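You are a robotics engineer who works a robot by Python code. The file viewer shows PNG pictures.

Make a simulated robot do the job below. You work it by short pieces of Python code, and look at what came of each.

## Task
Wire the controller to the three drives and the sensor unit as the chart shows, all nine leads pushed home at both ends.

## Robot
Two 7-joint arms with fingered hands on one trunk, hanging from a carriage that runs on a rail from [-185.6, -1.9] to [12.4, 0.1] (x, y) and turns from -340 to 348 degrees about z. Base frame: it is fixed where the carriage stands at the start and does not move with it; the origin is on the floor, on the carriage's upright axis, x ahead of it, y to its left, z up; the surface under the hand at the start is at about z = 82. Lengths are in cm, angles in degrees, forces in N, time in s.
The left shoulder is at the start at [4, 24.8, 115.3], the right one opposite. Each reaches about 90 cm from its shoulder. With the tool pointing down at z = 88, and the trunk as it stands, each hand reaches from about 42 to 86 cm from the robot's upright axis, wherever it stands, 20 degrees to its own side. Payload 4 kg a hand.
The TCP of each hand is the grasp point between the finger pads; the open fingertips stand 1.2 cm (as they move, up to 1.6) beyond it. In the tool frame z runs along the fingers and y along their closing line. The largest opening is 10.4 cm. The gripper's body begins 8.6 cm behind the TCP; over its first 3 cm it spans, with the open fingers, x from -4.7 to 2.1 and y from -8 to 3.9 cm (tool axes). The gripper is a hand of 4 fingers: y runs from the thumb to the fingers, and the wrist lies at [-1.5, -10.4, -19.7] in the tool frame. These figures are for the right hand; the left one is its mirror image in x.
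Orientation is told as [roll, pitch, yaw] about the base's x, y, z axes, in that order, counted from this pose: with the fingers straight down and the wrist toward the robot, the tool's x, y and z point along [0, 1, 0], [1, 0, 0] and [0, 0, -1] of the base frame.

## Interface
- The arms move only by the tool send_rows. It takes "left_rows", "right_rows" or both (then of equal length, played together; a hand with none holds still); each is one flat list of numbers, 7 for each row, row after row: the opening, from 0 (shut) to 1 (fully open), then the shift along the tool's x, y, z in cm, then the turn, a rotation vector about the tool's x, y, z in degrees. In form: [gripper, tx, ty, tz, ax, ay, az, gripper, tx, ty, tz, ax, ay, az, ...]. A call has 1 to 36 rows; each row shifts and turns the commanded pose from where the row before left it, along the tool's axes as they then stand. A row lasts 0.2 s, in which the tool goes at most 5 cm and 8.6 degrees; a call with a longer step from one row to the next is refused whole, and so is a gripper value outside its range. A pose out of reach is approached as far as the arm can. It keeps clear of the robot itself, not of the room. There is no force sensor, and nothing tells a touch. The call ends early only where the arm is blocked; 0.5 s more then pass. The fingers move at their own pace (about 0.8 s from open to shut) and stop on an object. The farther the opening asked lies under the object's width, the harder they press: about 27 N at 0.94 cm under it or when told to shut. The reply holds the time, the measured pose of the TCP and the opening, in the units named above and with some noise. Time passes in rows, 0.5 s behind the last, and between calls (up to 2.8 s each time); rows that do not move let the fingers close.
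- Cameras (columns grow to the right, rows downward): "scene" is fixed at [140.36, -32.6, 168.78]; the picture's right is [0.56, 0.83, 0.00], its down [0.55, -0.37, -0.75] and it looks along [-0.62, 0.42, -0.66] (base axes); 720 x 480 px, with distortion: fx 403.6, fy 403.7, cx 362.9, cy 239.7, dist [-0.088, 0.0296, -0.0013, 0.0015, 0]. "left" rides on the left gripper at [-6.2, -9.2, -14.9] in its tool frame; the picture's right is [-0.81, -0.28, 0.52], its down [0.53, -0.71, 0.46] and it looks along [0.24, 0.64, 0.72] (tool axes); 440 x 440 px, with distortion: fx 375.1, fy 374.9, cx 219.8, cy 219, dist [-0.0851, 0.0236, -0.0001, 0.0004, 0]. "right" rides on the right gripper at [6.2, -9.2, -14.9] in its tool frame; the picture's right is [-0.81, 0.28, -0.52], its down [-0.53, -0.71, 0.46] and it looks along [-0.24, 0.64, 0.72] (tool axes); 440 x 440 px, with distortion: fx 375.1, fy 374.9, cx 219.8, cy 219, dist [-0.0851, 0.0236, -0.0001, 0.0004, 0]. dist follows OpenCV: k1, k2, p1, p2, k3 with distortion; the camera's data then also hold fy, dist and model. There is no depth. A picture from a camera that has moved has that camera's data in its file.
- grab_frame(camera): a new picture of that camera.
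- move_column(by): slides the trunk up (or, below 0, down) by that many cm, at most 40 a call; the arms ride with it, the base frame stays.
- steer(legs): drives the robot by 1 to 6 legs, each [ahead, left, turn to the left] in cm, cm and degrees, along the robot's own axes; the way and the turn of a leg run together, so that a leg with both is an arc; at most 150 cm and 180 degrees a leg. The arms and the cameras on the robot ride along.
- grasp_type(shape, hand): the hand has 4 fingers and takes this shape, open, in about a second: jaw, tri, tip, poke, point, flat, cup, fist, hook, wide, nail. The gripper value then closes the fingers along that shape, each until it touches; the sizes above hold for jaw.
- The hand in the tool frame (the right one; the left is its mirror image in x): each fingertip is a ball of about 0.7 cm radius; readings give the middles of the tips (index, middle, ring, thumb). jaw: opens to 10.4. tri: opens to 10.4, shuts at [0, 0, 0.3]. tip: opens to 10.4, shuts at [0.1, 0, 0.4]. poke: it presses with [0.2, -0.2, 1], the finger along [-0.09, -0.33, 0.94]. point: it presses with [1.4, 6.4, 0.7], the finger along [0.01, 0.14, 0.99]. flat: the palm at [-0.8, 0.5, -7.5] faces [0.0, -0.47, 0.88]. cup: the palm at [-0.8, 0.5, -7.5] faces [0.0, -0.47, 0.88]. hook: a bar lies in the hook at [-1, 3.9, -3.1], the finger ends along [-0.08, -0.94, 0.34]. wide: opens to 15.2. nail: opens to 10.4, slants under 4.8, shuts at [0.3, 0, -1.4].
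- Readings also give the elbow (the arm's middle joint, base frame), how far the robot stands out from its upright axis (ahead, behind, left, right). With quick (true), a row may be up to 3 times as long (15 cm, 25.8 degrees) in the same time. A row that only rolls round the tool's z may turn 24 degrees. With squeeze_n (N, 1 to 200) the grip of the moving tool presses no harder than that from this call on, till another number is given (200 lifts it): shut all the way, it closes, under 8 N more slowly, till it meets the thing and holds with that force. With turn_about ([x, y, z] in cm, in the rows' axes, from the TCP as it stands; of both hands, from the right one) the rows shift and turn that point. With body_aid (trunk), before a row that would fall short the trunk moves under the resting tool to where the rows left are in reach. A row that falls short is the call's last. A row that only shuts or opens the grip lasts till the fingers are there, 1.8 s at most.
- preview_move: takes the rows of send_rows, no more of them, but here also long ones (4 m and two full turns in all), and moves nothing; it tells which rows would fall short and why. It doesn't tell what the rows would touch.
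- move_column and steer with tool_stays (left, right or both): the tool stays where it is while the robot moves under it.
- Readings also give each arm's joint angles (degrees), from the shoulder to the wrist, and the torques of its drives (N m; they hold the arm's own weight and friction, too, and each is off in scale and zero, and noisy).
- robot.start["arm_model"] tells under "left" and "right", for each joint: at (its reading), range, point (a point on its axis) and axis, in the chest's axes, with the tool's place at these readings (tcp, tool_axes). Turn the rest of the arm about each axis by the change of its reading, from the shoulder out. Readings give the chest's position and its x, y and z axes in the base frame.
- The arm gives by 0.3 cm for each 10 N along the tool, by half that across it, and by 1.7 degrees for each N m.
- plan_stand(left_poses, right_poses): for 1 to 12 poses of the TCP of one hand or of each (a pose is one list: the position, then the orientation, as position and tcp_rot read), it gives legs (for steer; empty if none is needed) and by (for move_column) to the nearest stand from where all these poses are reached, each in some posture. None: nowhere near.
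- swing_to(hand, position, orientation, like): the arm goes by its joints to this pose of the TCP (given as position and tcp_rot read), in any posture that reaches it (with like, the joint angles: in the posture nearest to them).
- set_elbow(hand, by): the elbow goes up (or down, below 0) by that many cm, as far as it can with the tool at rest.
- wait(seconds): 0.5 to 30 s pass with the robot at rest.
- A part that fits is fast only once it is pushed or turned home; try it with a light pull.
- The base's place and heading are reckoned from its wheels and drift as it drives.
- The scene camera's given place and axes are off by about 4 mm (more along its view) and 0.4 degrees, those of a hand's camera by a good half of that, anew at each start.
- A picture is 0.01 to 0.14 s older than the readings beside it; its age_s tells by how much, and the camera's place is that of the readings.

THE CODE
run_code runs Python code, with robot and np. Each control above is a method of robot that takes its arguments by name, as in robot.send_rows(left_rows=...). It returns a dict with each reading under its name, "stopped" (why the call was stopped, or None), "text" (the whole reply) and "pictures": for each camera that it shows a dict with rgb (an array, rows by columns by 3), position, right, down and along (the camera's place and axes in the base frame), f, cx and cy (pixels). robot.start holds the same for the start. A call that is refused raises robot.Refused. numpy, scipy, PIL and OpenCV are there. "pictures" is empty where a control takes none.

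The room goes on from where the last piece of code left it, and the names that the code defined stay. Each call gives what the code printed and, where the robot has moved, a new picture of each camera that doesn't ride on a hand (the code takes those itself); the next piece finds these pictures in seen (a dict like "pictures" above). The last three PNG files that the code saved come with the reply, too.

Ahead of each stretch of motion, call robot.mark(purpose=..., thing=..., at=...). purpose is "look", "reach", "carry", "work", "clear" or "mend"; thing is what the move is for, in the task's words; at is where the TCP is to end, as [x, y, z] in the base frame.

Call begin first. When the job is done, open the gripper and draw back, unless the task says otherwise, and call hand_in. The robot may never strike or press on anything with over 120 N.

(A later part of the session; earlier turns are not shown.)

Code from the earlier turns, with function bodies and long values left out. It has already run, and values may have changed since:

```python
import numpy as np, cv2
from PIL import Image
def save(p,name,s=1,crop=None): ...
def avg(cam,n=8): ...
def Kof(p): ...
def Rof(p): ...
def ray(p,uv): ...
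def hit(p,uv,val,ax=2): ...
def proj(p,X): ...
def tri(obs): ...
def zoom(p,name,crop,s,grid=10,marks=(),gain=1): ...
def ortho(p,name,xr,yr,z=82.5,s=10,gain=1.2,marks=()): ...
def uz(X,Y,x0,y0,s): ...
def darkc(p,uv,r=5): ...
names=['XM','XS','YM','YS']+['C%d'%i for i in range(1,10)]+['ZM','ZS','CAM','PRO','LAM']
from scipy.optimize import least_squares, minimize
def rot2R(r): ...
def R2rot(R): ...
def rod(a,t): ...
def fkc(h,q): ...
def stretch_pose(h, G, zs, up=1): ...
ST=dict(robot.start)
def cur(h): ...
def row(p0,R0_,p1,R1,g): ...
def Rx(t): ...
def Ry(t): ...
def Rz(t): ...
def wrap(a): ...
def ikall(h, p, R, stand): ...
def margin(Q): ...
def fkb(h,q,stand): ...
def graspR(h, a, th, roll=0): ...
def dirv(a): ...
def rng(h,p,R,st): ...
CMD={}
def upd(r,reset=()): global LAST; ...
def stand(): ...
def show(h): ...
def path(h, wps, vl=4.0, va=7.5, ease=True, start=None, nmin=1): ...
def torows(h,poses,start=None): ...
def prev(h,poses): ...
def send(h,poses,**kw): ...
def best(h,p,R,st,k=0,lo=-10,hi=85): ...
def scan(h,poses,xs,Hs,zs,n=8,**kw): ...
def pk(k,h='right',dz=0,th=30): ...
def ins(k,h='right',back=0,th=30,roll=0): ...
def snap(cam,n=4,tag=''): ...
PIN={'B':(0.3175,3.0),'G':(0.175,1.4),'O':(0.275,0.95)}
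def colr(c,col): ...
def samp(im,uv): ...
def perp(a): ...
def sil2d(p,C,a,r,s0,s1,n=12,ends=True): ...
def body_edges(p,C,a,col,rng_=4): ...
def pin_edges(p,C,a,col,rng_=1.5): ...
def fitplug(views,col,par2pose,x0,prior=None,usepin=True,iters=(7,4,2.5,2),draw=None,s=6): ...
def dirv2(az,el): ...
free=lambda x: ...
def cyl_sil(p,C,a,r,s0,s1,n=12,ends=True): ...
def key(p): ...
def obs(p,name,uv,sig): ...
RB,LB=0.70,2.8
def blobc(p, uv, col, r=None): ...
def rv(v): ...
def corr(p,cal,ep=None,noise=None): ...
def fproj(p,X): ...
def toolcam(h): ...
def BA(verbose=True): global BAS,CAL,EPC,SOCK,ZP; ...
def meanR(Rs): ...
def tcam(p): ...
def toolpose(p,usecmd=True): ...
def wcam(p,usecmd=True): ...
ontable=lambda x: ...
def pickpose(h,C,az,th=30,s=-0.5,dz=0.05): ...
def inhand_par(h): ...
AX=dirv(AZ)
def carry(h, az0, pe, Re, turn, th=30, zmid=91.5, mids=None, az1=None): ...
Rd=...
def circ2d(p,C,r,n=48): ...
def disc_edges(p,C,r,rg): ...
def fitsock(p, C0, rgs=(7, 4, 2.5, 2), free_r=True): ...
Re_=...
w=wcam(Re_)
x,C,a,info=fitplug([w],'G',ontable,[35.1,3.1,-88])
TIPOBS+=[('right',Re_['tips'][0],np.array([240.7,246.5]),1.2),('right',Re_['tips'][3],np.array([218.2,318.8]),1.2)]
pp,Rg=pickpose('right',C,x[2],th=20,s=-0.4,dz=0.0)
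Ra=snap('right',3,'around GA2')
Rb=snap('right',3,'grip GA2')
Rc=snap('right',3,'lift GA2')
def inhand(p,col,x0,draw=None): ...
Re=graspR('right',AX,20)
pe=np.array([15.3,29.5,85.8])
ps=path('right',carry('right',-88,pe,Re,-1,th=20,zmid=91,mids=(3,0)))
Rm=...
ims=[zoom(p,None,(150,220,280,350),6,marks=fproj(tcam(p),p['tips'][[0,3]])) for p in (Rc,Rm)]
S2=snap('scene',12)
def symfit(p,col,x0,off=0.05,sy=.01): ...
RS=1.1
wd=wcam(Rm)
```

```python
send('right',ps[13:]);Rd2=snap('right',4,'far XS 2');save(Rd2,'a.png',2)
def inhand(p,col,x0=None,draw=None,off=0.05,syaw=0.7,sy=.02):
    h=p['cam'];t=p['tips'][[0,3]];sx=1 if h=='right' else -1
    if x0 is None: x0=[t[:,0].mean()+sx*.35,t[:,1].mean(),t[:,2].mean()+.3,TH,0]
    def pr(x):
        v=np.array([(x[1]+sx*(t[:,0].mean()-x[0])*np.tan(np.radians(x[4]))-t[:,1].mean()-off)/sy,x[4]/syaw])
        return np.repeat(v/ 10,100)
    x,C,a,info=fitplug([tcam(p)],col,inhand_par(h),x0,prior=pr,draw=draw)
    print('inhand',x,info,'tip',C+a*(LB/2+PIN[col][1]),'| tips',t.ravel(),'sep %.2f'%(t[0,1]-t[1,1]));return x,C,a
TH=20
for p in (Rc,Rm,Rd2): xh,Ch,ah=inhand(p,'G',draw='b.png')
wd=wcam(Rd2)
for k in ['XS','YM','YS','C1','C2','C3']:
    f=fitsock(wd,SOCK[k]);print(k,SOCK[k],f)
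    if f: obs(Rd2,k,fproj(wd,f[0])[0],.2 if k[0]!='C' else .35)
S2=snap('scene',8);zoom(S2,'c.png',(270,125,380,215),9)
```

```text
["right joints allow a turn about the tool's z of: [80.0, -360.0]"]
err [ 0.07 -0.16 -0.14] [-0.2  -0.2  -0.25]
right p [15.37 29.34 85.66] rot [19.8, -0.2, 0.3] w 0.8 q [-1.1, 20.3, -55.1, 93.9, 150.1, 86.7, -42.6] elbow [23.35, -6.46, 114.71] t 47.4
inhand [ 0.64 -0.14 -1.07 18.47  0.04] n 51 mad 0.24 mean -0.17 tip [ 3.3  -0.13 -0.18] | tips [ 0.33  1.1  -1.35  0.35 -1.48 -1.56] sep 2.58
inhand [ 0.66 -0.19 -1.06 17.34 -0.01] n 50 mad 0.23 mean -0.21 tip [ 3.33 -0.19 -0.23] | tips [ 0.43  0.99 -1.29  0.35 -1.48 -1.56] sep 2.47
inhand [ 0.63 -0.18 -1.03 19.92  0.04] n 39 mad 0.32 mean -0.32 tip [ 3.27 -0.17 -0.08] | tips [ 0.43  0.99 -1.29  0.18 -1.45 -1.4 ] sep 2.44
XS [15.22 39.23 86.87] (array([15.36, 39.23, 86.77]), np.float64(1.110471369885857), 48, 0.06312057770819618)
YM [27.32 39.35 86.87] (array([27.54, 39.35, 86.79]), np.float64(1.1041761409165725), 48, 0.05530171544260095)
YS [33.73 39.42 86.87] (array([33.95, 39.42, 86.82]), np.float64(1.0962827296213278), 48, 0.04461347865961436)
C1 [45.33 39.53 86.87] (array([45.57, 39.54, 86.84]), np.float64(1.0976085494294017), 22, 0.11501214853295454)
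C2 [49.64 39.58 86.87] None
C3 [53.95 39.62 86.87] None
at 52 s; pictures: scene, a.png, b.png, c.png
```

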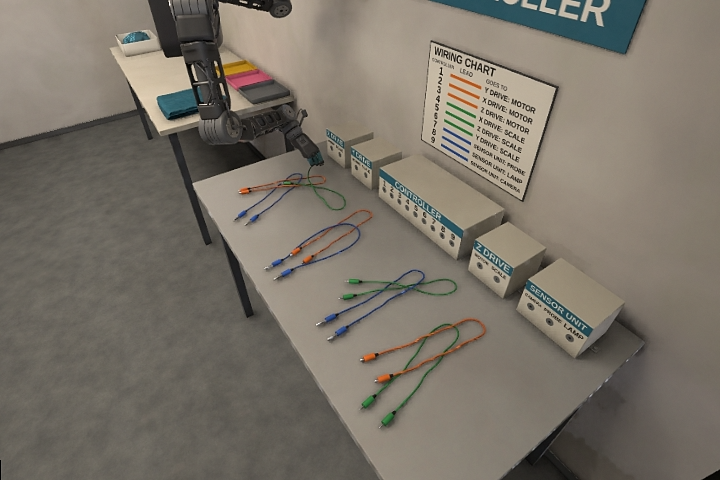

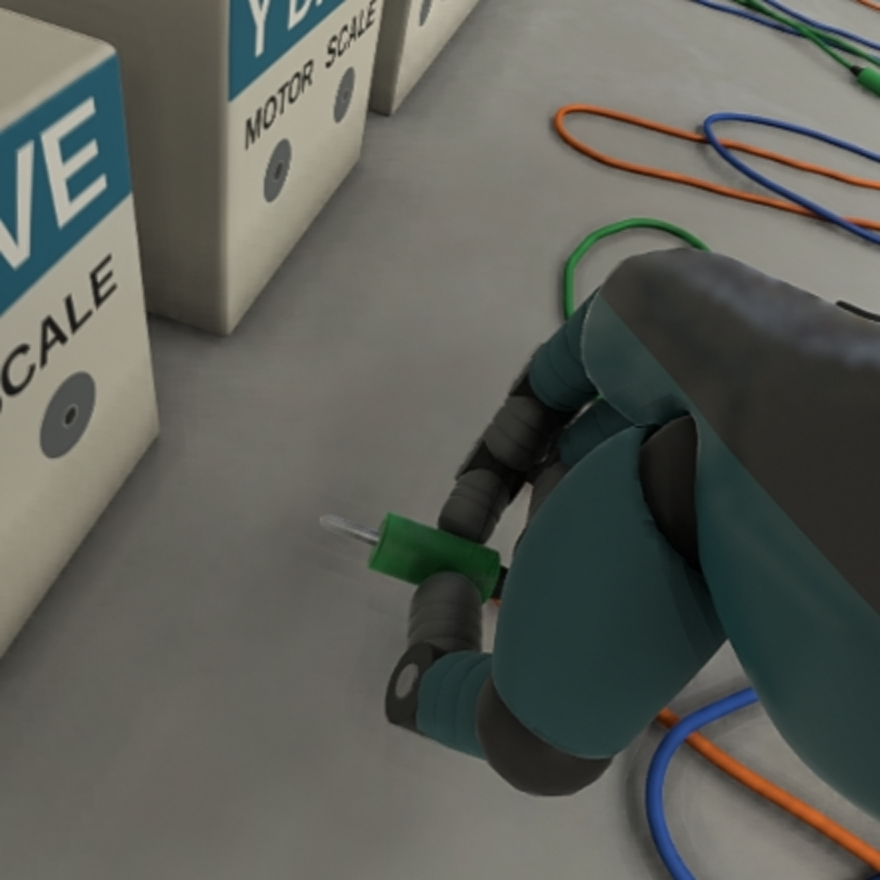

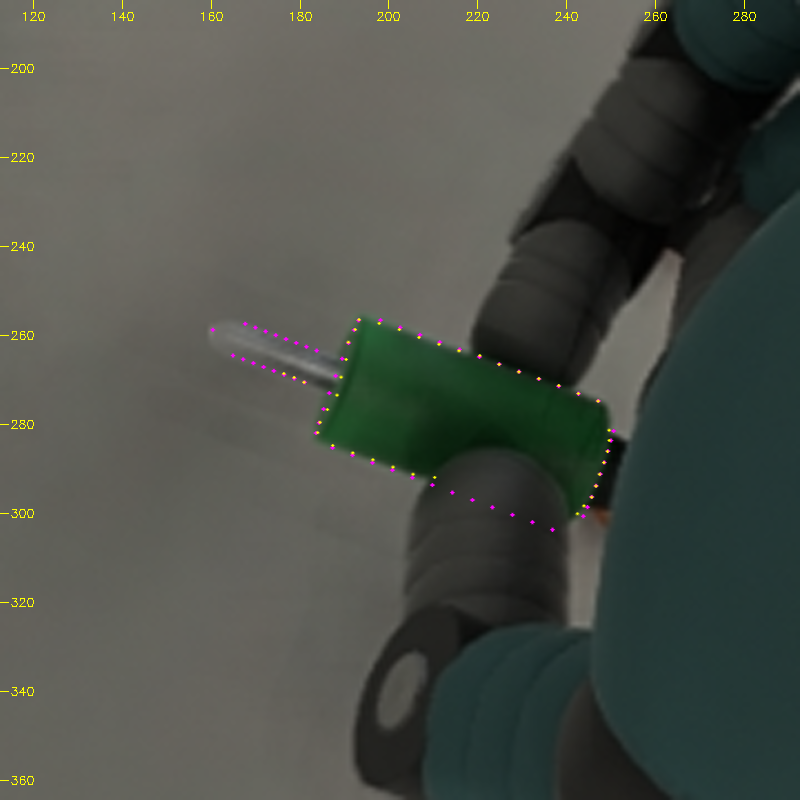

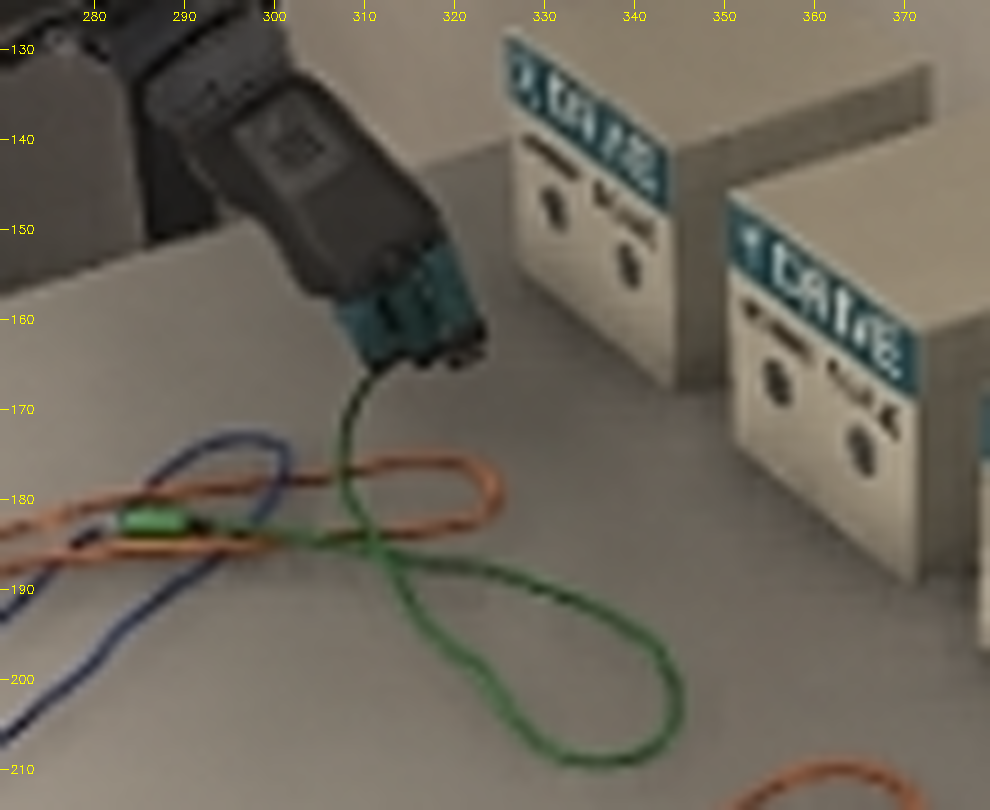

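```python
BA()
Rd3=snap('right',4,'far XS 3');xh,Ch,ah=inhand(Rd3,'G',draw='b.png')
def locate(p,keys=None,srot=.12,add=False,verbose=True,off0=np.zeros(3)):
    # shift of the socket model in the frame of the commanded pose
    w=wcam(p);F={}
    for k in keys or names:
        X=SOCK[k]+off0;uv=fproj(w,X)[0];D=np.linalg.norm(X-w['position'])
        if k in DONE or Rof(w)[2]@(X-w['position'])<8 or uv.min()<4 or uv.max()>436 or D>60 or (X-w['position'])@AX/D<.1: continue
        f=fitsock(w,X)
        if f and f[2]>=(22 if D<30 else 36) and f[3]<.16 and abs(f[1]-RS)<.09: F[k]=f
    if not F: print('no sockets');return None
    ks=list(F);uv=np.array([fproj(w,F[k][0])[0] for k in ks]);ang=np.array([F[k][1]/np.linalg.norm(F[k][0]-w['position']) for k in ks]);wt=np.array([1 if F[k][2]>=44 else .4 for k in ks])
    def res(x):
        q=dict(w);M=Rof(w)@rv(x[3:6]).T;q['right'],q['down'],q['along']=M;X=np.array([SOCK[k] for k in ks])+x[:3]
        return np.r_[((fproj(q,X)-uv)*wt[:,None]).ravel()/.25,(RS/np.linalg.norm(X-w['position'],axis=1)-ang)*375*wt**2/.07,x[3:6]/srot,(x[:3]-off0)/.5]
    r=least_squares(res,np.r_[off0,0,0,0],loss='soft_l1');sd=np.sqrt(np.diag(np.linalg.inv(r.jac.T@r.jac)));x=r.x
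    if verbose: print('locate',{k:(round(float(F[k][1]),3),F[k][2]) for k in ks},'off',x[:3],'+-',sd[:3],'rot',x[3:],'cost %.1f'%r.cost)
    if add:
        for k,u in zip(ks,uv): obs(p,k,u,.2 if F[k][2]>=44 else .5)
    # sockets as seen from the unrotated camera
    return {k:w['position']+rv(x[3:6]).T@(SOCK[k]+x[:3]-w['position']) for k in names},x[:3]
DONE=set()
for p in (Rd,Rm,Rd2,Rd3): S_,o=locate(p);print(S_['XS'])
```

```text
cost 18.6 n 176
scene [-0.11, 0.19, -0.3, 0.32, 0.18, 0.13] +- [0.27, 0.25, 0.34, 0.11, 0.12, 0.14]
right [-0.05, 0.06, 0.07, 0.01, 0.11, -0.04] +- [0.05, 0.05, 0.12, 0.09, 0.1, 0.11]
left [0.17, -0.23, -0.0, 0.07, -0.14, 0.01] +- [0.16, 0.18, 0.16, 0.12, 0.13, 0.13]
('ep', 1) [0.06, 0.07, -0.04] +- [0.15, 0.15, 0.12]
zp [82.56] +- [0.15]
line [39.714, 0.01, 86.752] +- [0.15, 0.0, 0.12]
cs [45.4, 4.32] +- [0.17, 0.01]
xXM [8.86] +- [0.16]
xXS [15.28] +- [0.16]
xYM [27.39] +- [0.15]
xYS [33.8] +- [0.16]
xZM [91.58] +- [0.21]
xZS [98.03] +- [0.22]
xCAM [109.86] +- [0.23]
xPRO [115.91] +- [0.24]
xLAM [121.93] +- [0.25]
[('scene', None, 'OC2', array([-1. ,  0.3]))]
inhand [ 0.7  -0.18 -0.91 13.36  0.07] n 44 mad 0.27 mean -0.09 tip [ 3.43 -0.17 -0.27] | tips [ 0.43  0.99 -1.29  0.18 -1.45 -1.4 ] sep 2.44
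locate {'XS': (1.113, 48), 'YM': (1.105, 48), 'YS': (1.103, 48), 'C1': (1.097, 48), 'C2': (1.095, 48), 'C3': (1.107, 45)} off [ 0.01 -0.11  0.05] +- [0.02 0.05 0.06] rot [ 0.    0.07 -0.02] cost 2.5
[15.31 39.17 86.81]
locate {'XM': (1.101, 48), 'XS': (1.104, 48), 'YM': (1.104, 48)} off [-0.14  0.02 -0.09] +- [0.08 0.08 0.08] rot [ 0.   -0.    0.01] cost 0.6
[15.15 39.3  86.66]
locate {'XS': (1.116, 48), 'YM': (1.111, 48), 'YS': (1.104, 48)} off [ 0.02 -0.12  0.11] +- [0.03 0.04 0.05] rot [ 0.    0.01 -0.02] cost 1.2
[15.31 39.16 86.86]
locate {'XS': (1.117, 48), 'YM': (1.115, 48), 'YS': (1.108, 48)} off [ 0.03 -0.13  0.13] +- [0.03 0.04 0.05] rot [ 0.    0.   -0.01] cost 0.7
[15.31 39.15 86.88]
at 52 s; pictures: b.png
```

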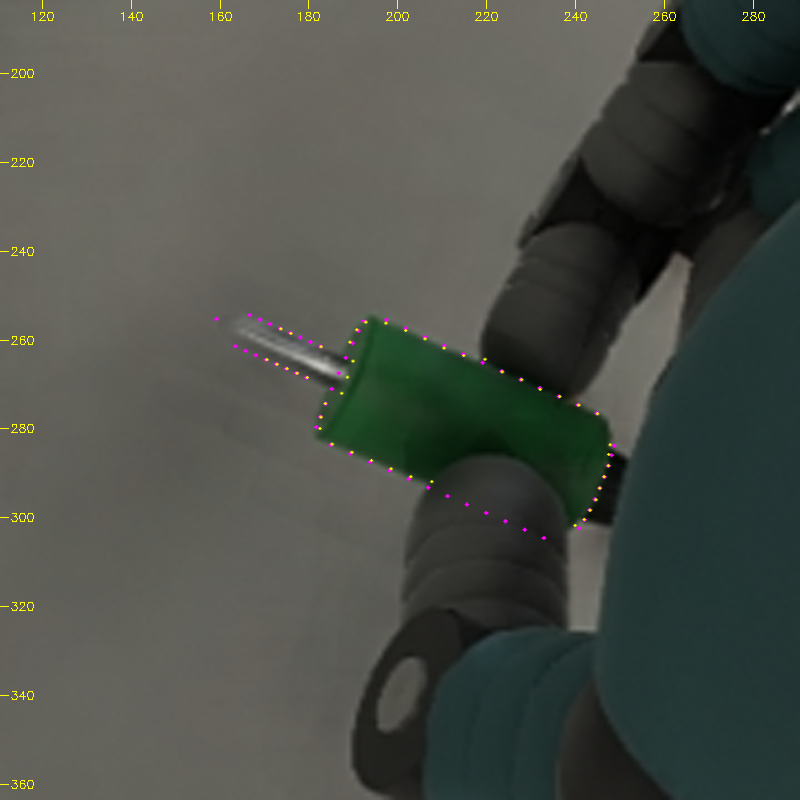

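```python
Rd3=snap('right',12,'far XS 3');print(ST['time'])
ims=[zoom(p,None,(150,235,260,315),8,gain=g) for p,g in ((Rm,1.6),(Rd3,2.2))]
Image.fromarray(np.hstack(ims)).save('a.png')
print(fitplug([tcam(Rd3)],'G',inhand_par('right'),[.6,-.1,-.9,13,0])[::3])
for sy in (3,10,30): inhand(Rd3,'G',syaw=sy)
```

```text
47.4
(array([ 0.5 ,  0.16, -0.42,  5.3 , -5.41]), 'n 44 mad 0.16 mean -0.00')
inhand [ 0.7  -0.18 -0.91 13.66  0.26] n 44 mad 0.29 mean -0.07 tip [ 3.43 -0.16 -0.25] | tips [ 0.43  0.99 -1.29  0.18 -1.45 -1.4 ] sep 2.44
inhand [ 0.71 -0.18 -0.91 13.63  0.32] n 43 mad 0.30 mean -0.14 tip [ 3.43 -0.16 -0.25] | tips [ 0.43  0.99 -1.29  0.18 -1.45 -1.4 ] sep 2.44
inhand [ 0.7  -0.18 -0.91 13.7   0.38] n 43 mad 0.30 mean -0.14 tip [ 3.43 -0.16 -0.25] | tips [ 0.43  0.99 -1.29  0.18 -1.45 -1.4 ] sep 2.44
at 52 s; pictures: a.png
```

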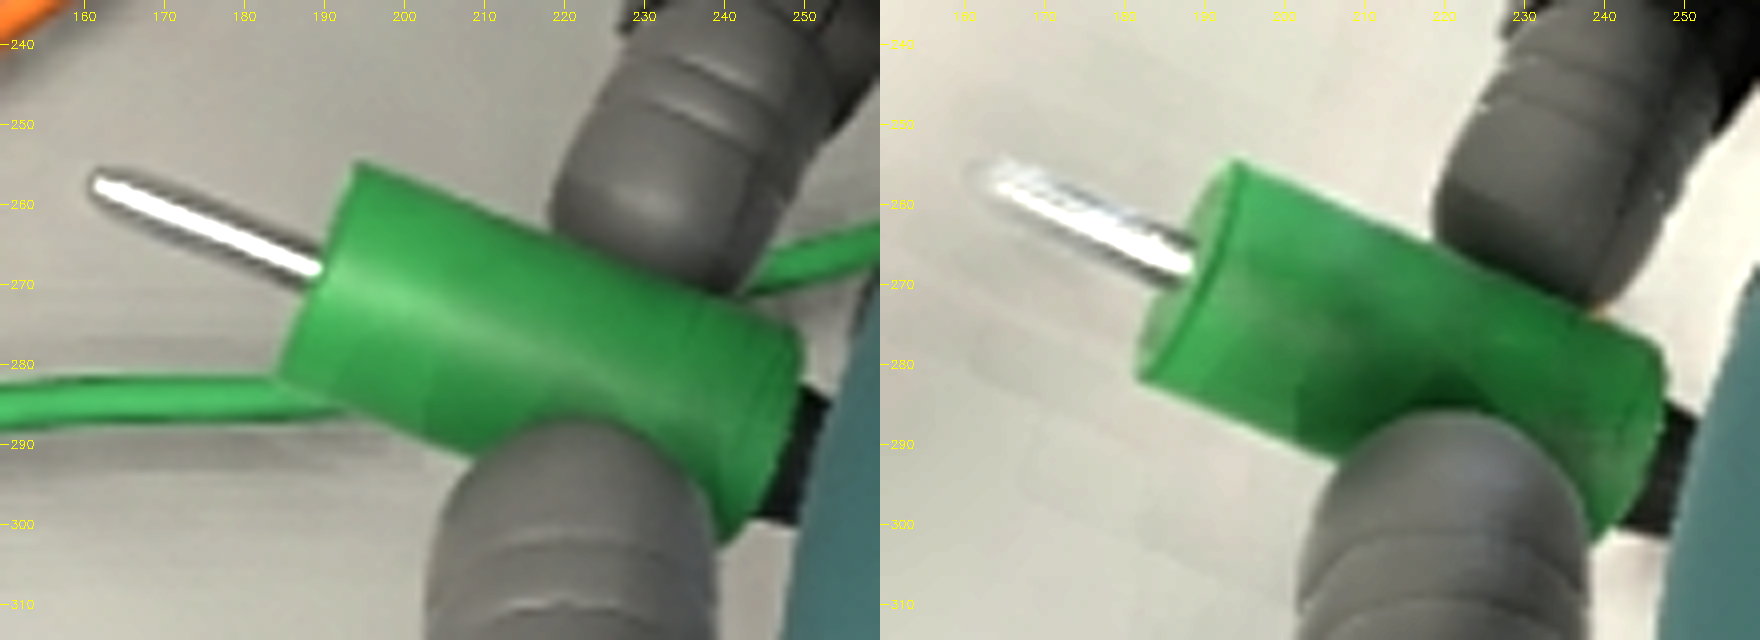

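```python
def cyl_sil(p,C,a,r,s0,s1,n=12,ends=True):
    v=p['position']-C;w=v-(v@a)*a;D=np.linalg.norm(w);w/=D;u=np.cross(a,w);ph=np.arccos(r/D)
    X=[];N=[]
    for sg in(1,-1):
        nn=np.cos(ph)*w+sg*np.sin(ph)*u
        for s in np.linspace(s0+.07*(s1-s0),s1-.07*(s1-s0),n): X.append(C+s*a+r*nn);N.append((a,nn))
    if ends:
        for s,sg in((s1,1),(s0,-1)):
            vis=sg>0 and ((v-s*a)@a)>0
            for t in np.radians([-58,-48,-39,-30,-10,10,30,39,48,58] if sg>0 else [-56,-46,-34,-22,-8,8,22,34,46,56]):
                nn=(-1 if vis else 1)*np.cos(t)*w+np.sin(t)*u
                X.append(C+s*a+(r-.04)*nn);N.append((np.cross(a,nn),sg*a))
    return np.array(X),N
proj0=proj
def proj(p,X):
    uv=fproj(p,X);return uv[0] if np.ndim(X)==1 else uv
def overlay(p,C,a,col,gain=None,size=760,extra=()):
    rp,Lp=PIN[col];c=proj(p,C+a*Lp/2).round().astype(int);hw=int(np.clip(p['f']*(2.0+Lp/2)/np.linalg.norm(C-p['position']),25,95));H,W=p['rgb'].shape[:2];hh=int(hw*.7)
    x0=int(np.clip(c[0]-hw,0,W-2*hw));y0=int(np.clip(c[1]-hh,0,H-2*hh));sc=size/(2*hw)
    if gain is None: gain=170/np.percentile(p['rgb'][y0:y0+2*hh,x0:x0+2*hw],75)
    im=zoom(p,None,(x0,y0,x0+2*hw,y0+2*hh),sc,grid=20,gain=gain);f=lambda q:tuple(np.round(((q-[x0,y0]+.5)*sc-.5)*16).astype(int))
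    v=p['position']-C;w=v-(v@a)*a;w/=np.linalg.norm(w);u=np.cross(a,w);t=np.radians(np.arange(-75,76,15))[:,None]
    pts=np.r_[sil2d(p,C,a,RB,-LB/2,LB/2)[0],sil2d(p,C,a,rp,LB/2+.25,LB/2+Lp-1.3*rp,8,False)[0],proj(p,[C+a*(LB/2+Lp)])]
    for q in pts: cv2.circle(im,f(q),22,(255,0,255),-1,cv2.LINE_AA,4)
    for q in proj(p,C+a*(LB/2-.02)+(RB-.02)*(np.cos(t)*w+np.sin(t)*u)): cv2.circle(im,f(q),18,(255,255,0),-1,cv2.LINE_AA,4)
    for q in extra: cv2.drawMarker(im,tuple((np.array(f(q))/16).round().astype(int)),(0,255,255),cv2.MARKER_CROSS,11,1)
    return im
def inhand(p,col,x0=None,draw=None,off=0.05,syaw=8,sy=.02,quiet=False):
    h=p['cam'];t=p['tips'][[0,3]];sx=1 if h=='right' else -1;q=tcam(p);pp_=inhand_par(h);rp,Lp=PIN[col]
    if x0 is None: x0=[t[:,0].mean()+sx*.4,t[:,1].mean(),t[:,2].mean()+.4,TH,0]
    x=np.r_[np.array(x0,float)[:5],0]
    for it,rg in enumerate((8,5,3,2,2)):
        C,a=pp_(x);E,nr=body_edges(q,C,a,col,rg);pe=pin_edges(q,C,a,col) if it>2 else None
        def data(x):
            C,a=pp_(x);o=[((E-sil2d(q,C,a,RB,-LB/2,LB/2)[0])*nr).sum(1)-x[5]]
            if pe is not None: o.append(.5*((pe[0]-sil2d(q,C,a,rp,LB/2+.25,LB/2+Lp-1.3*rp,8,False)[0])*pe[1]).sum(1))
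            return np.concatenate(o)
        fs=max(.3,rg/3 if it<3 else 0)
        def res(x):
            d=np.nan_to_num(data(x));d=np.sign(d)*fs*np.sqrt(np.log1p((d/fs)**2))/.25
            return np.r_[d,(x[1]+sx*(t[:,0].mean()-x[0])*np.tan(np.radians(x[4]))-t[:,1].mean()-off)/sy,x[4]/syaw,x[5]/.4]
        r=least_squares(res,x);x=r.x
    sd=np.sqrt(np.diag(np.linalg.pinv(r.jac.T@r.jac)));C,a=pp_(x);d=data(x);d=d[np.isfinite(d)]
    if not quiet: print('inhand',x,'sd th %.1f'%sd[3],'n',len(d),'mad %.2f'%(np.median(np.abs(d)) if len(d) else -1),'tip',C+a*(LB/2+Lp),'| tips',t.ravel(),'sep %.2f'%(t[0,1]-t[1,1]))
    if draw: Image.fromarray(overlay(q,C,a,col)).save(draw)
    return x,C,a
for p in (Rb,Rc): inhand(p,'G')
inhand(Rm,'G',draw='a.png');xh,Ch,ah=inhand(Rd3,'G',draw='b.png')
```

```text
inhand [ 0.69 -0.09 -1.11 16.54 -2.43 -0.46] sd th 0.6 n 54 mad 0.14 tip [ 3.37 -0.21 -0.31] | tips [ 0.29  1.33 -1.34  0.3  -1.59 -1.48] sep 2.92
inhand [ 0.68 -0.15 -1.09 16.72 -1.62 -0.54] sd th 0.6 n 53 mad 0.14 tip [ 3.36 -0.23 -0.29] | tips [ 0.33  1.1  -1.35  0.35 -1.48 -1.56] sep 2.58
inhand [ 0.69 -0.19 -1.08 16.04 -1.26 -0.62] sd th 0.6 n 52 mad 0.11 tip [ 3.38 -0.26 -0.31] | tips [ 0.43  0.99 -1.29  0.35 -1.48 -1.56] sep 2.47
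inhand [ 0.73 -0.23 -1.03  0.75 -8.55 -0.81] sd th 1.7 n 45 mad 0.16 tip [ 3.5  -0.64 -0.99] | tips [ 0.43  0.99 -1.29  0.18 -1.45 -1.4 ] sep 2.44
at 52 s; pictures: a.png, b.png
```

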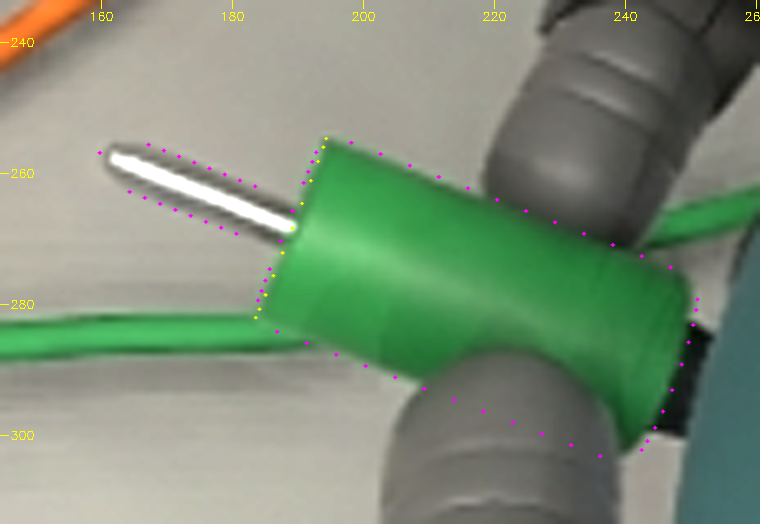

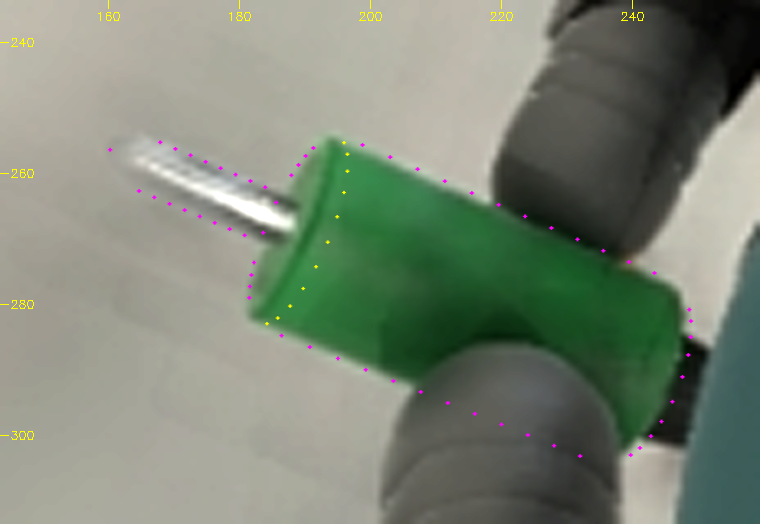

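```python
def rim_edges(p,C,a,rg=3.5):
    # dark line where the front face meets the side
    g=p['rgb'].astype(float);v=p['position']-C;w=v-(v@a)*a;w/=np.linalg.norm(w);u=np.cross(a,w);t=np.radians(np.arange(-50,51,10))[:,None]
    uv=proj(p,C+a*(LB/2-.02)+(RB-.02)*(np.cos(t)*w+np.sin(t)*u));n=proj(p,C+a*LB)-proj(p,C);n/=np.linalg.norm(n);ts=np.arange(-rg,rg+.01,.1);E=np.full(uv.shape,np.nan)
    for i in range(len(uv)):
        q=uv[i]+ts[:,None]*n;L=lambda q:samp(g,q)@[.3,.6,.1];d=np.minimum(L(q+1.3*n),L(q-1.3*n))-L(q);j=d.argmax()
        if d[j]>1.5 and 0<j<len(ts)-1: E[i]=q[j]
    return E,n
def rim2d(p,C,a):
    v=p['position']-C;w=v-(v@a)*a;w/=np.linalg.norm(w);u=np.cross(a,w);t=np.radians(np.arange(-50,51,10))[:,None]
    return proj(p,C+a*(LB/2-.02)+(RB-.02)*(np.cos(t)*w+np.sin(t)*u))
def inhand(p,col,x0=None,draw=None,off=0.05,syaw=8,sy=.02,quiet=False,rim=True,tilt=None):
    global RB,LB
    h=p['cam'];t=p['tips'][[0,3]];sx=1 if h=='right' else -1;q=tcam(p);pp_=inhand_par(h);rp,Lp=PIN[col]
    if x0 is None: x0=[t[:,0].mean()+sx*.4,t[:,1].mean(),t[:,2].mean()+.4,TH,0]
    x=np.r_[np.array(x0,float)[:5],0,0];cam=q['position']
    def app(x):  # apparent pose: pushed along the ray by the scale term
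        C,a=pp_(x);return cam+(C-cam)*(1+x[6]/100),a
    def face(x):
        C,a=pp_(x);v=cam-(C+a*LB/2);return np.degrees(np.arcsin(v@a/np.linalg.norm(v)))
    for it,rg in enumerate((8,5,3,2,2)):
        C,a=app(x);E,nr=body_edges(q,C,a,col,rg);pe=pin_edges(q,C,a,col) if it>2 else None
        re=rim_edges(q,C,a) if rim and it>2 and face(x)>2.5 else None
        if re is not None and np.isfinite(re[0][:,0]).sum()<6: re=None
        def data(x):
            C,a=app(x);o=[((E-sil2d(q,C,a,RB,-LB/2,LB/2)[0])*nr).sum(1)-x[5]]
            if pe is not None: o.append(.5*((pe[0]-sil2d(q,C,a,rp,LB/2+.25,LB/2+Lp-1.3*rp,8,False)[0])*pe[1]).sum(1))
            if re is not None: o.append((re[0]-rim2d(q,C,a))@re[1])
            return np.concatenate(o)
        fs=max(.3,rg/3 if it<3 else .6 if it==3 else 0)
        def res(x):
            d=np.nan_to_num(data(x));d=np.sign(d)*fs*np.sqrt(np.log1p((d/fs)**2))/.25
            return np.r_[d,(x[1]+sx*(t[:,0].mean()-x[0])*np.tan(np.radians(x[4]))-t[:,1].mean()-off)/sy,x[4]/syaw,x[5]/.3,(x[6]-1.5)/2,0 if tilt is None else (face(x)-tilt)/.2]
        r=least_squares(res,x);x=r.x
    sd=np.sqrt(np.diag(np.linalg.pinv(r.jac.T@r.jac)));C,a=pp_(x);d=data(x);d=d[np.isfinite(d)]
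    if not quiet: print('inhand',x,'face %.1f sd %.1f'%(face(x),sd[3]),'n',len(d),'rim',re is not None,'mad %.2f'%(np.median(np.abs(d)) if len(d) else -1),'tip',C+a*(LB/2+Lp),'| tips',t.ravel(),'sep %.2f'%(t[0,1]-t[1,1]))
    if draw: Image.fromarray(overlay(q,*app(x),col)).save(draw)
    return x,C,a
for p in (Rb,Rc,Rm): inhand(p,'G')
xh,Ch,ah=inhand(Rd3,'G',draw='b.png')
```

```text
inhand [ 0.69 -0.1  -1.12 15.15 -3.24 -0.2   1.65] face 2.8 sd 1.2 n 53 rim False mad 0.15 tip [ 3.39 -0.26 -0.39] | tips [ 0.29  1.33 -1.34  0.3  -1.59 -1.48] sep 2.92
inhand [ 0.68 -0.16 -1.12 14.29 -3.19 -0.25  2.1 ] face 3.5 sd 1.2 n 53 rim False mad 0.11 tip [ 3.39 -0.31 -0.43] | tips [ 0.33  1.1  -1.35  0.35 -1.48 -1.56] sep 2.58
inhand [ 0.7  -0.21 -1.1  14.5  -2.13 -0.26  2.18] face 2.7 sd 0.4 n 60 rim True mad 0.11 tip [ 3.41 -0.31 -0.4 ] | tips [ 0.43  0.99 -1.29  0.35 -1.48 -1.56] sep 2.47
inhand [ 0.74 -0.21 -0.99  6.81 -4.45 -0.38  1.15] face 10.4 sd 0.4 n 57 rim True mad 0.18 tip [ 3.51 -0.43 -0.66] | tips [ 0.43  0.99 -1.29  0.18 -1.45 -1.4 ] sep 2.44
at 52 s; pictures: b.png
```

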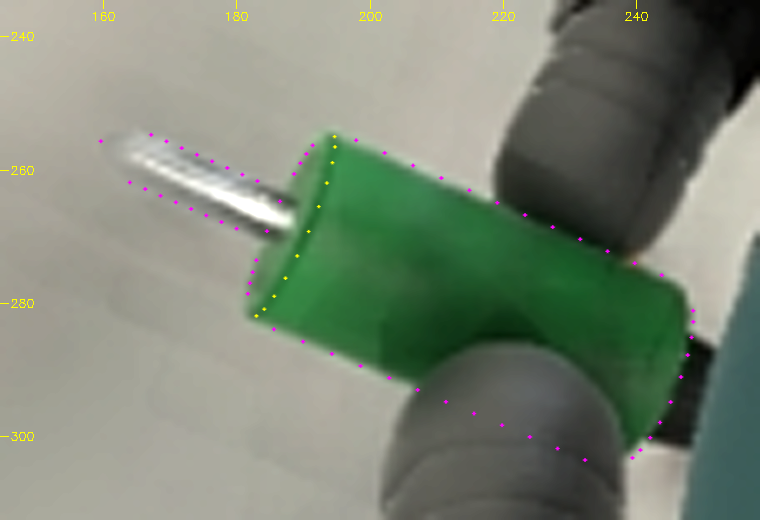

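```python
def align(R,a_tool,ax=None):
    ax=AX if ax is None else ax;a=R@a_tool;v=np.cross(a,ax);s=np.linalg.norm(v)
    return (rod(v/s,np.arctan2(s,a@ax)) if s>1e-9 else np.eye(3))@R
def plugpose(S,R,C,a,col,gap):
    # TCP so that the pin's tip stands `gap` before the face on the socket's axis
    return S-gap*AX-R@(C+a*(LB/2+PIN[col][1]))
xh,Ch,ah=inhand(Rd3,'G',tilt=9)
SXS=np.array([15.31,39.16,86.85])
Ri=align(CMD['right'][1],ah);pi=plugpose(SXS,Ri,Ch,ah,'G',1.0);print(R2rot(Ri),pi)
ps=path('right',[(pi,Ri,0)],vl=2.0,va=5)
if prev('right',ps):
    send('right',ps,squeeze_n=13)
    Rn=snap('right',1,'near XS');print(ST['right_joint torques'])
    xh2,Ch2,ah2=inhand(Rn,'G',xh,draw='b.png');save(Rn,'a.png',2)
```

```text
inhand [ 0.73 -0.21 -0.98  7.87 -3.78 -0.21  2.01] face 9.1 sd 0.2 n 59 rim True mad 0.19 tip [ 3.5  -0.39 -0.6 ] | tips [ 0.43  0.99 -1.29  0.18 -1.45 -1.4 ] sep 2.44
[ 7.9  -0.4  -3.23] [15.53 34.76 85.78]
preview: 4 every row is in reach
["right joints allow a turn about the tool's z of: [50.0, -340.0]"]
err [-0.06  0.18 -0.13] [-0.2   0.01 -0.27]
right p [15.47 34.94 85.65] rot [7.7, -0.4, -3.5] w 0.78 q [5.5, 6.5, -44.8, 80.8, 152.5, 92.5, -58.0] elbow [17.9, -0.16, 114.13] t 52.9
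[7.7, -4.21, 1.02, 6.59, -0.61, 0.08, 0.05]
inhand [ 0.72 -0.19 -0.94  5.81 -6.17 -0.51  0.71] face 12.1 sd 0.4 n 54 rim True mad 0.19 tip [ 3.49 -0.49 -0.66] | tips [ 0.43  0.99 -1.29  0.27 -1.38 -1.46] sep 2.37
at 53 s; pictures: scene, b.png, a.png
```

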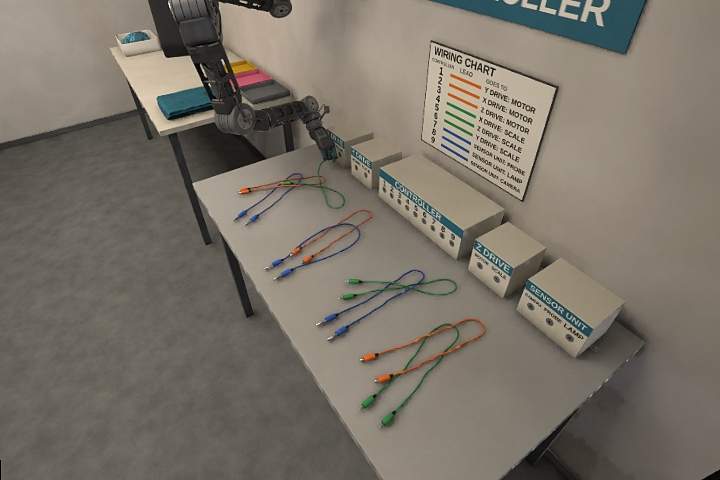

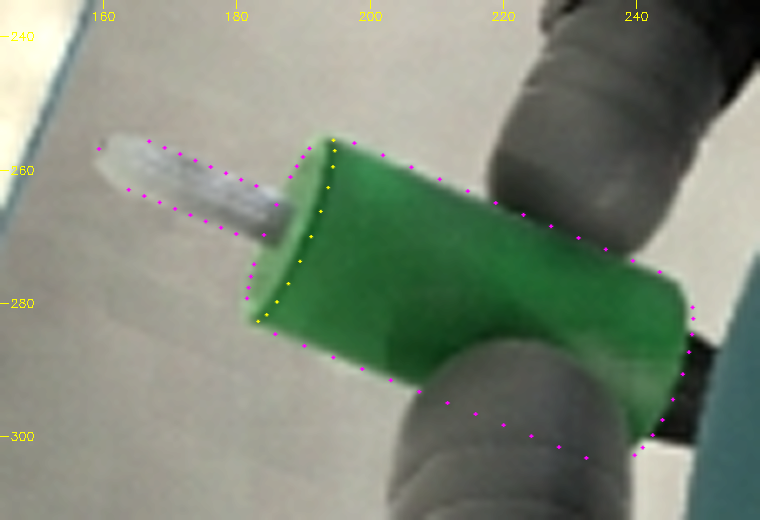

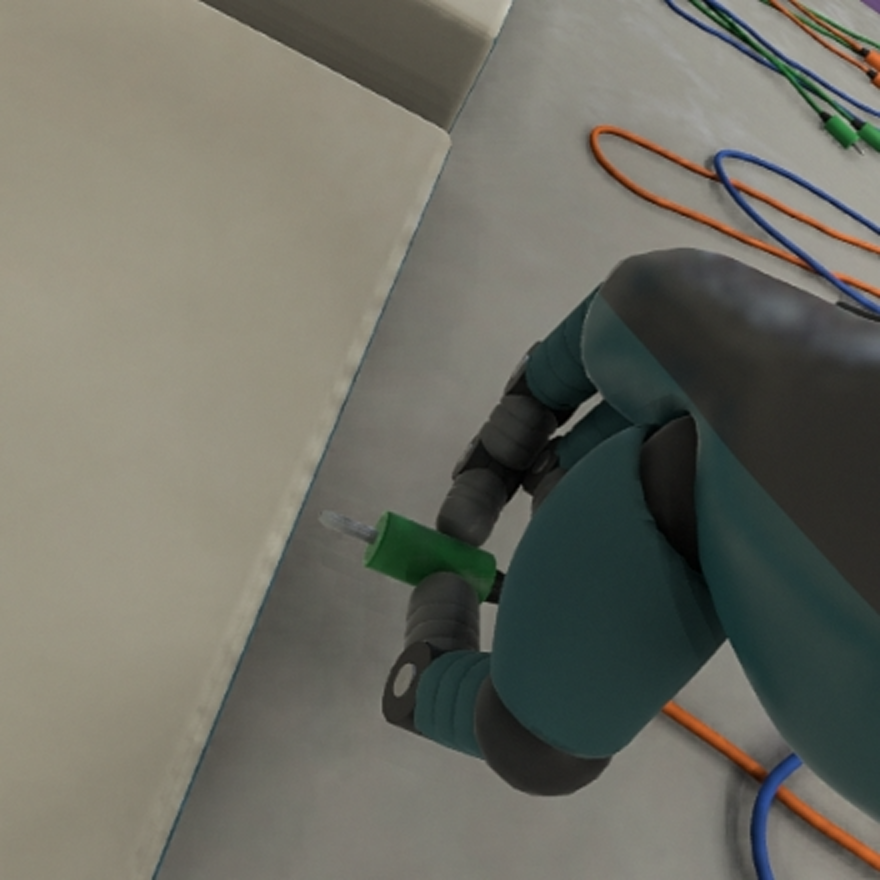

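```python
def force(h,tau0,at=None):
    # force on the hand (base frame, N) from the change of joint torques
    q=np.array(ST[h+'_joint angles']);st=stand();p,R,P,A=fkc(h,q);Rb=Rz(st[2]);p=p+(R@at if at is not None else 0)
    J=np.cross(A,(p-P)/100)@Rb.T;w=1/np.array([.9,.9,.7,.6,.2,.2,.15]);d=np.array(ST[h+'_joint torques'])-tau0
    F=-np.linalg.lstsq(J*w[:,None],d*w,rcond=None)[0];print('force',F,'dtau',d);return F
def tau(h): return np.array(ST[h+'_joint torques'])
xh,Ch,ah=inhand(Rn,'G',xh,tilt=11)
Ri=align(CMD['right'][1],ah);tau0=tau('right')
robot.mark(purpose='work',thing='green lead into X DRIVE SCALE',at=plugpose(SXS,Ri,Ch,ah,'G',-1.4).tolist())
ps=[(plugpose(SXS,Ri,Ch,ah,'G',g),Ri,0) for g in (0.55,0.2,-0.1,-0.4)]
send('right',ps);force('right',tau0)
Rn2=snap('right',1,'in XS');inhand(Rn2,'G',xh,draw='b.png')
```

```text
inhand [ 0.71 -0.18 -0.93  6.74 -5.54 -0.38  1.3 ] face 11.0 sd 0.2 n 54 rim True mad 0.20 tip [ 3.47 -0.45 -0.6 ] | tips [ 0.43  0.99 -1.29  0.27 -1.38 -1.46] sep 2.37
["right joints allow a turn about the tool's z of: [40.0, -80.0]"]
err [ 0.07 -0.34 -0.16] [-0.18  0.11  0.09]
right p [15.54 35.82 85.68] rot [6.6, -0.4, -4.9] w 0.79 q [7.7, 4.3, -43.8, 77.4, 152.9, 93.3, -58.4] elbow [17.24, 1.5, 114.48] t 54.5
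force [ 0.39 -3.58 -1.17] dtau [ 2.8  -1.15  0.52  1.35 -0.31 -0.71  0.07]
inhand [ -0.31   0.21  -0.46 -38.68 -27.47   0.27   0.51] face 64.4 sd 0.8 n 30 rim False mad 0.27 tip [ 1.63 -1.08 -2.01] | tips [ 0.43  0.99 -1.29  0.19 -1.31 -1.46] sep 2.30
at 55 s; pictures: scene, b.png
```

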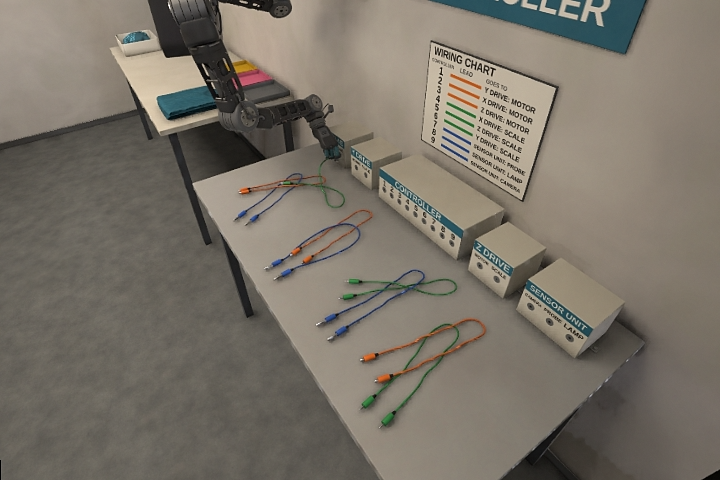

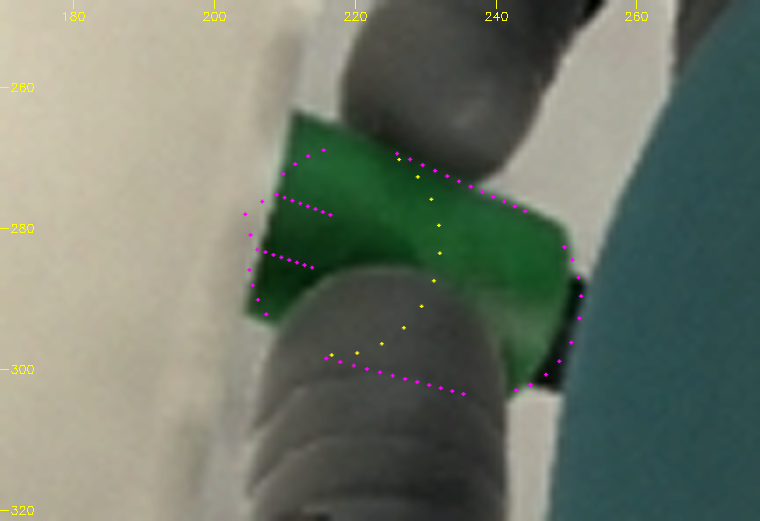

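```python
save(Rn2,'a.png',2);S2=snap('scene',12);zoom(S2,'b.png',(310,130,360,175),20,gain=1.5)
def flow(p,q,box):
    g=lambda p:cv2.cvtColor(p['rgb'],cv2.COLOR_RGB2GRAY)
    m=np.zeros((440,440),np.uint8);m[box[1]:box[3],box[0]:box[2]]=255
    a=cv2.goodFeaturesToTrack(g(p),40,.02,6,mask=m);b,s,e=cv2.calcOpticalFlowPyrLK(g(p),g(q),a,None,winSize=(15,15),maxLevel=3)
    return a[s[:,0]>0,0],b[s[:,0]>0,0]
a,b=flow(Rn,Rn2,(280,0,420,115));A=hit(wcam(Rn),a,82.25);Bq=hit(wcam(Rn2),b,82.25);d=Bq-A;print(np.median(d,0),d.std(0),len(d))
for p,uv in ((Rn,[(225,70),(149,262),(80,430)]),): print(hit(wcam(p),np.array(uv),94.3))
```

```text
[0.08 0.26 0.  ] [0.48 0.92 0.  ] 40
[[18.77 39.14 94.3 ]
 [10.5  38.97 94.3 ]
 [ 7.19 38.97 94.3 ]]
at 55 s; pictures: a.png, b.png
```

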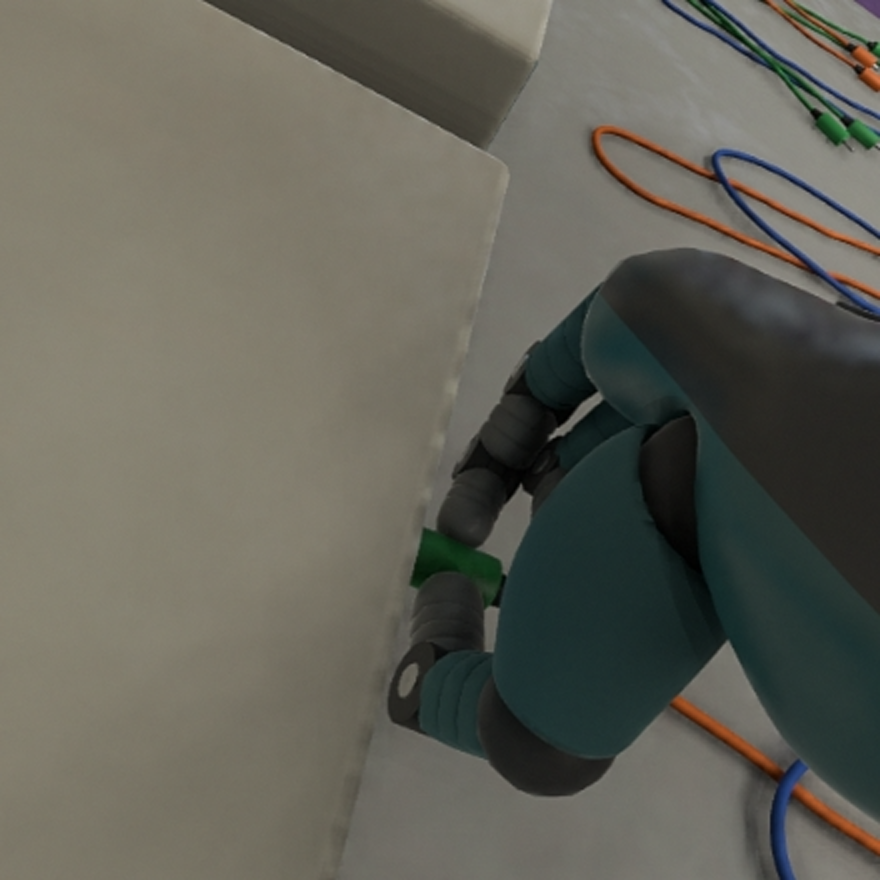

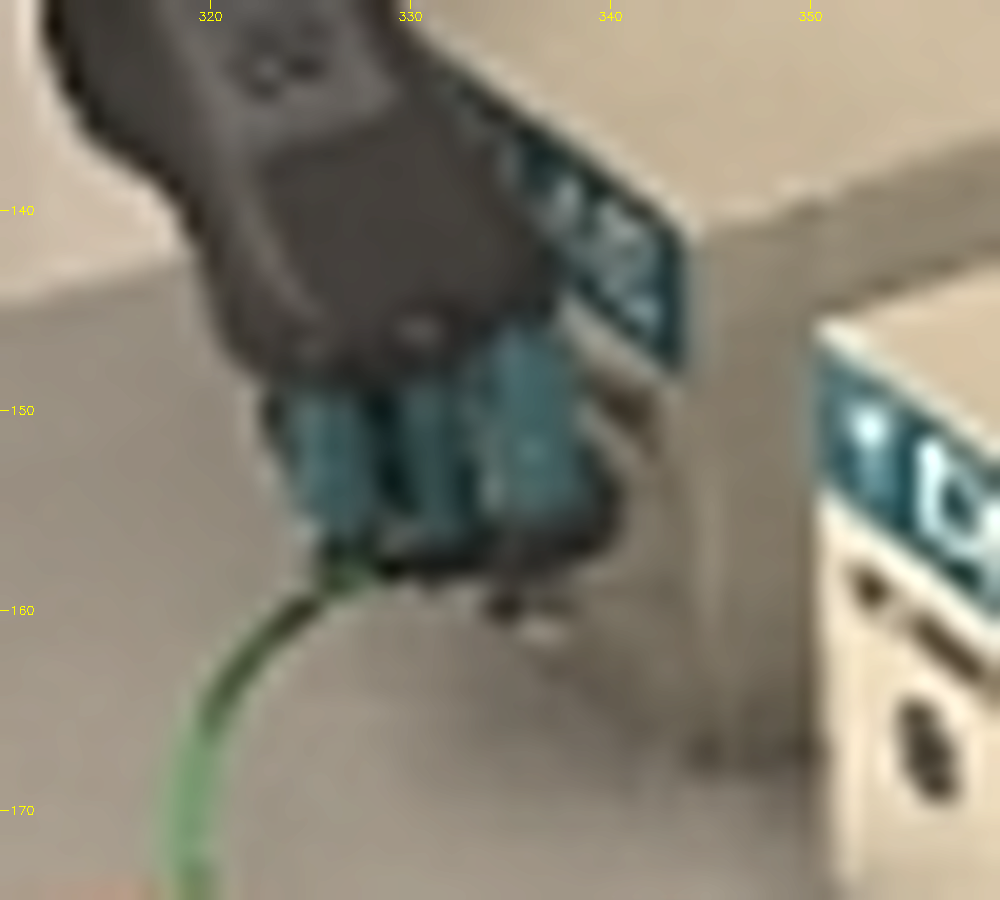

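```python
print(hit(wcam(Rn2),np.array([(254,88),(211,265),(168,437)]),94.3))
print(hit(wcam(Rn),np.array([(225.5,70),(149,262),(77,437)]),94.3))
for p in (Rn,Rn2): print(p['tcp'][0]-p['cmd'][0],toolpose(p,False)[0]-p['cmd'][0],fkb('right',p['q'],(-10.05,-.1,70.45,146.1))[0]-p['cmd'][0])
print(fkb('right',Rd3['q'],(-10.05,-.1,70.45,146.1))[0]-Rd3['cmd'][0])
Image.fromarray(np.hstack([zoom(p,None,(170,230,270,330),8,gain=1.6) for p in (Rn,Rn2)])).save('a.png')
```

```text
[[18.67 39.44 94.3 ]
 [11.11 39.34 94.3 ]
 [ 7.55 39.32 94.3 ]]
[[18.79 39.13 94.3 ]
 [10.5  38.97 94.3 ]
 [ 7.09 38.98 94.3 ]]
[-0.06  0.18 -0.13] [-0.07  0.1  -0.08] [-0.06  0.04 -0.04]
[ 0.07 -0.34 -0.16] [-0.01 -0.31 -0.1 ] [ 0.04 -0.14 -0.04]
[-0.07 -0.03 -0.11]
at 55 s; pictures: a.png
```

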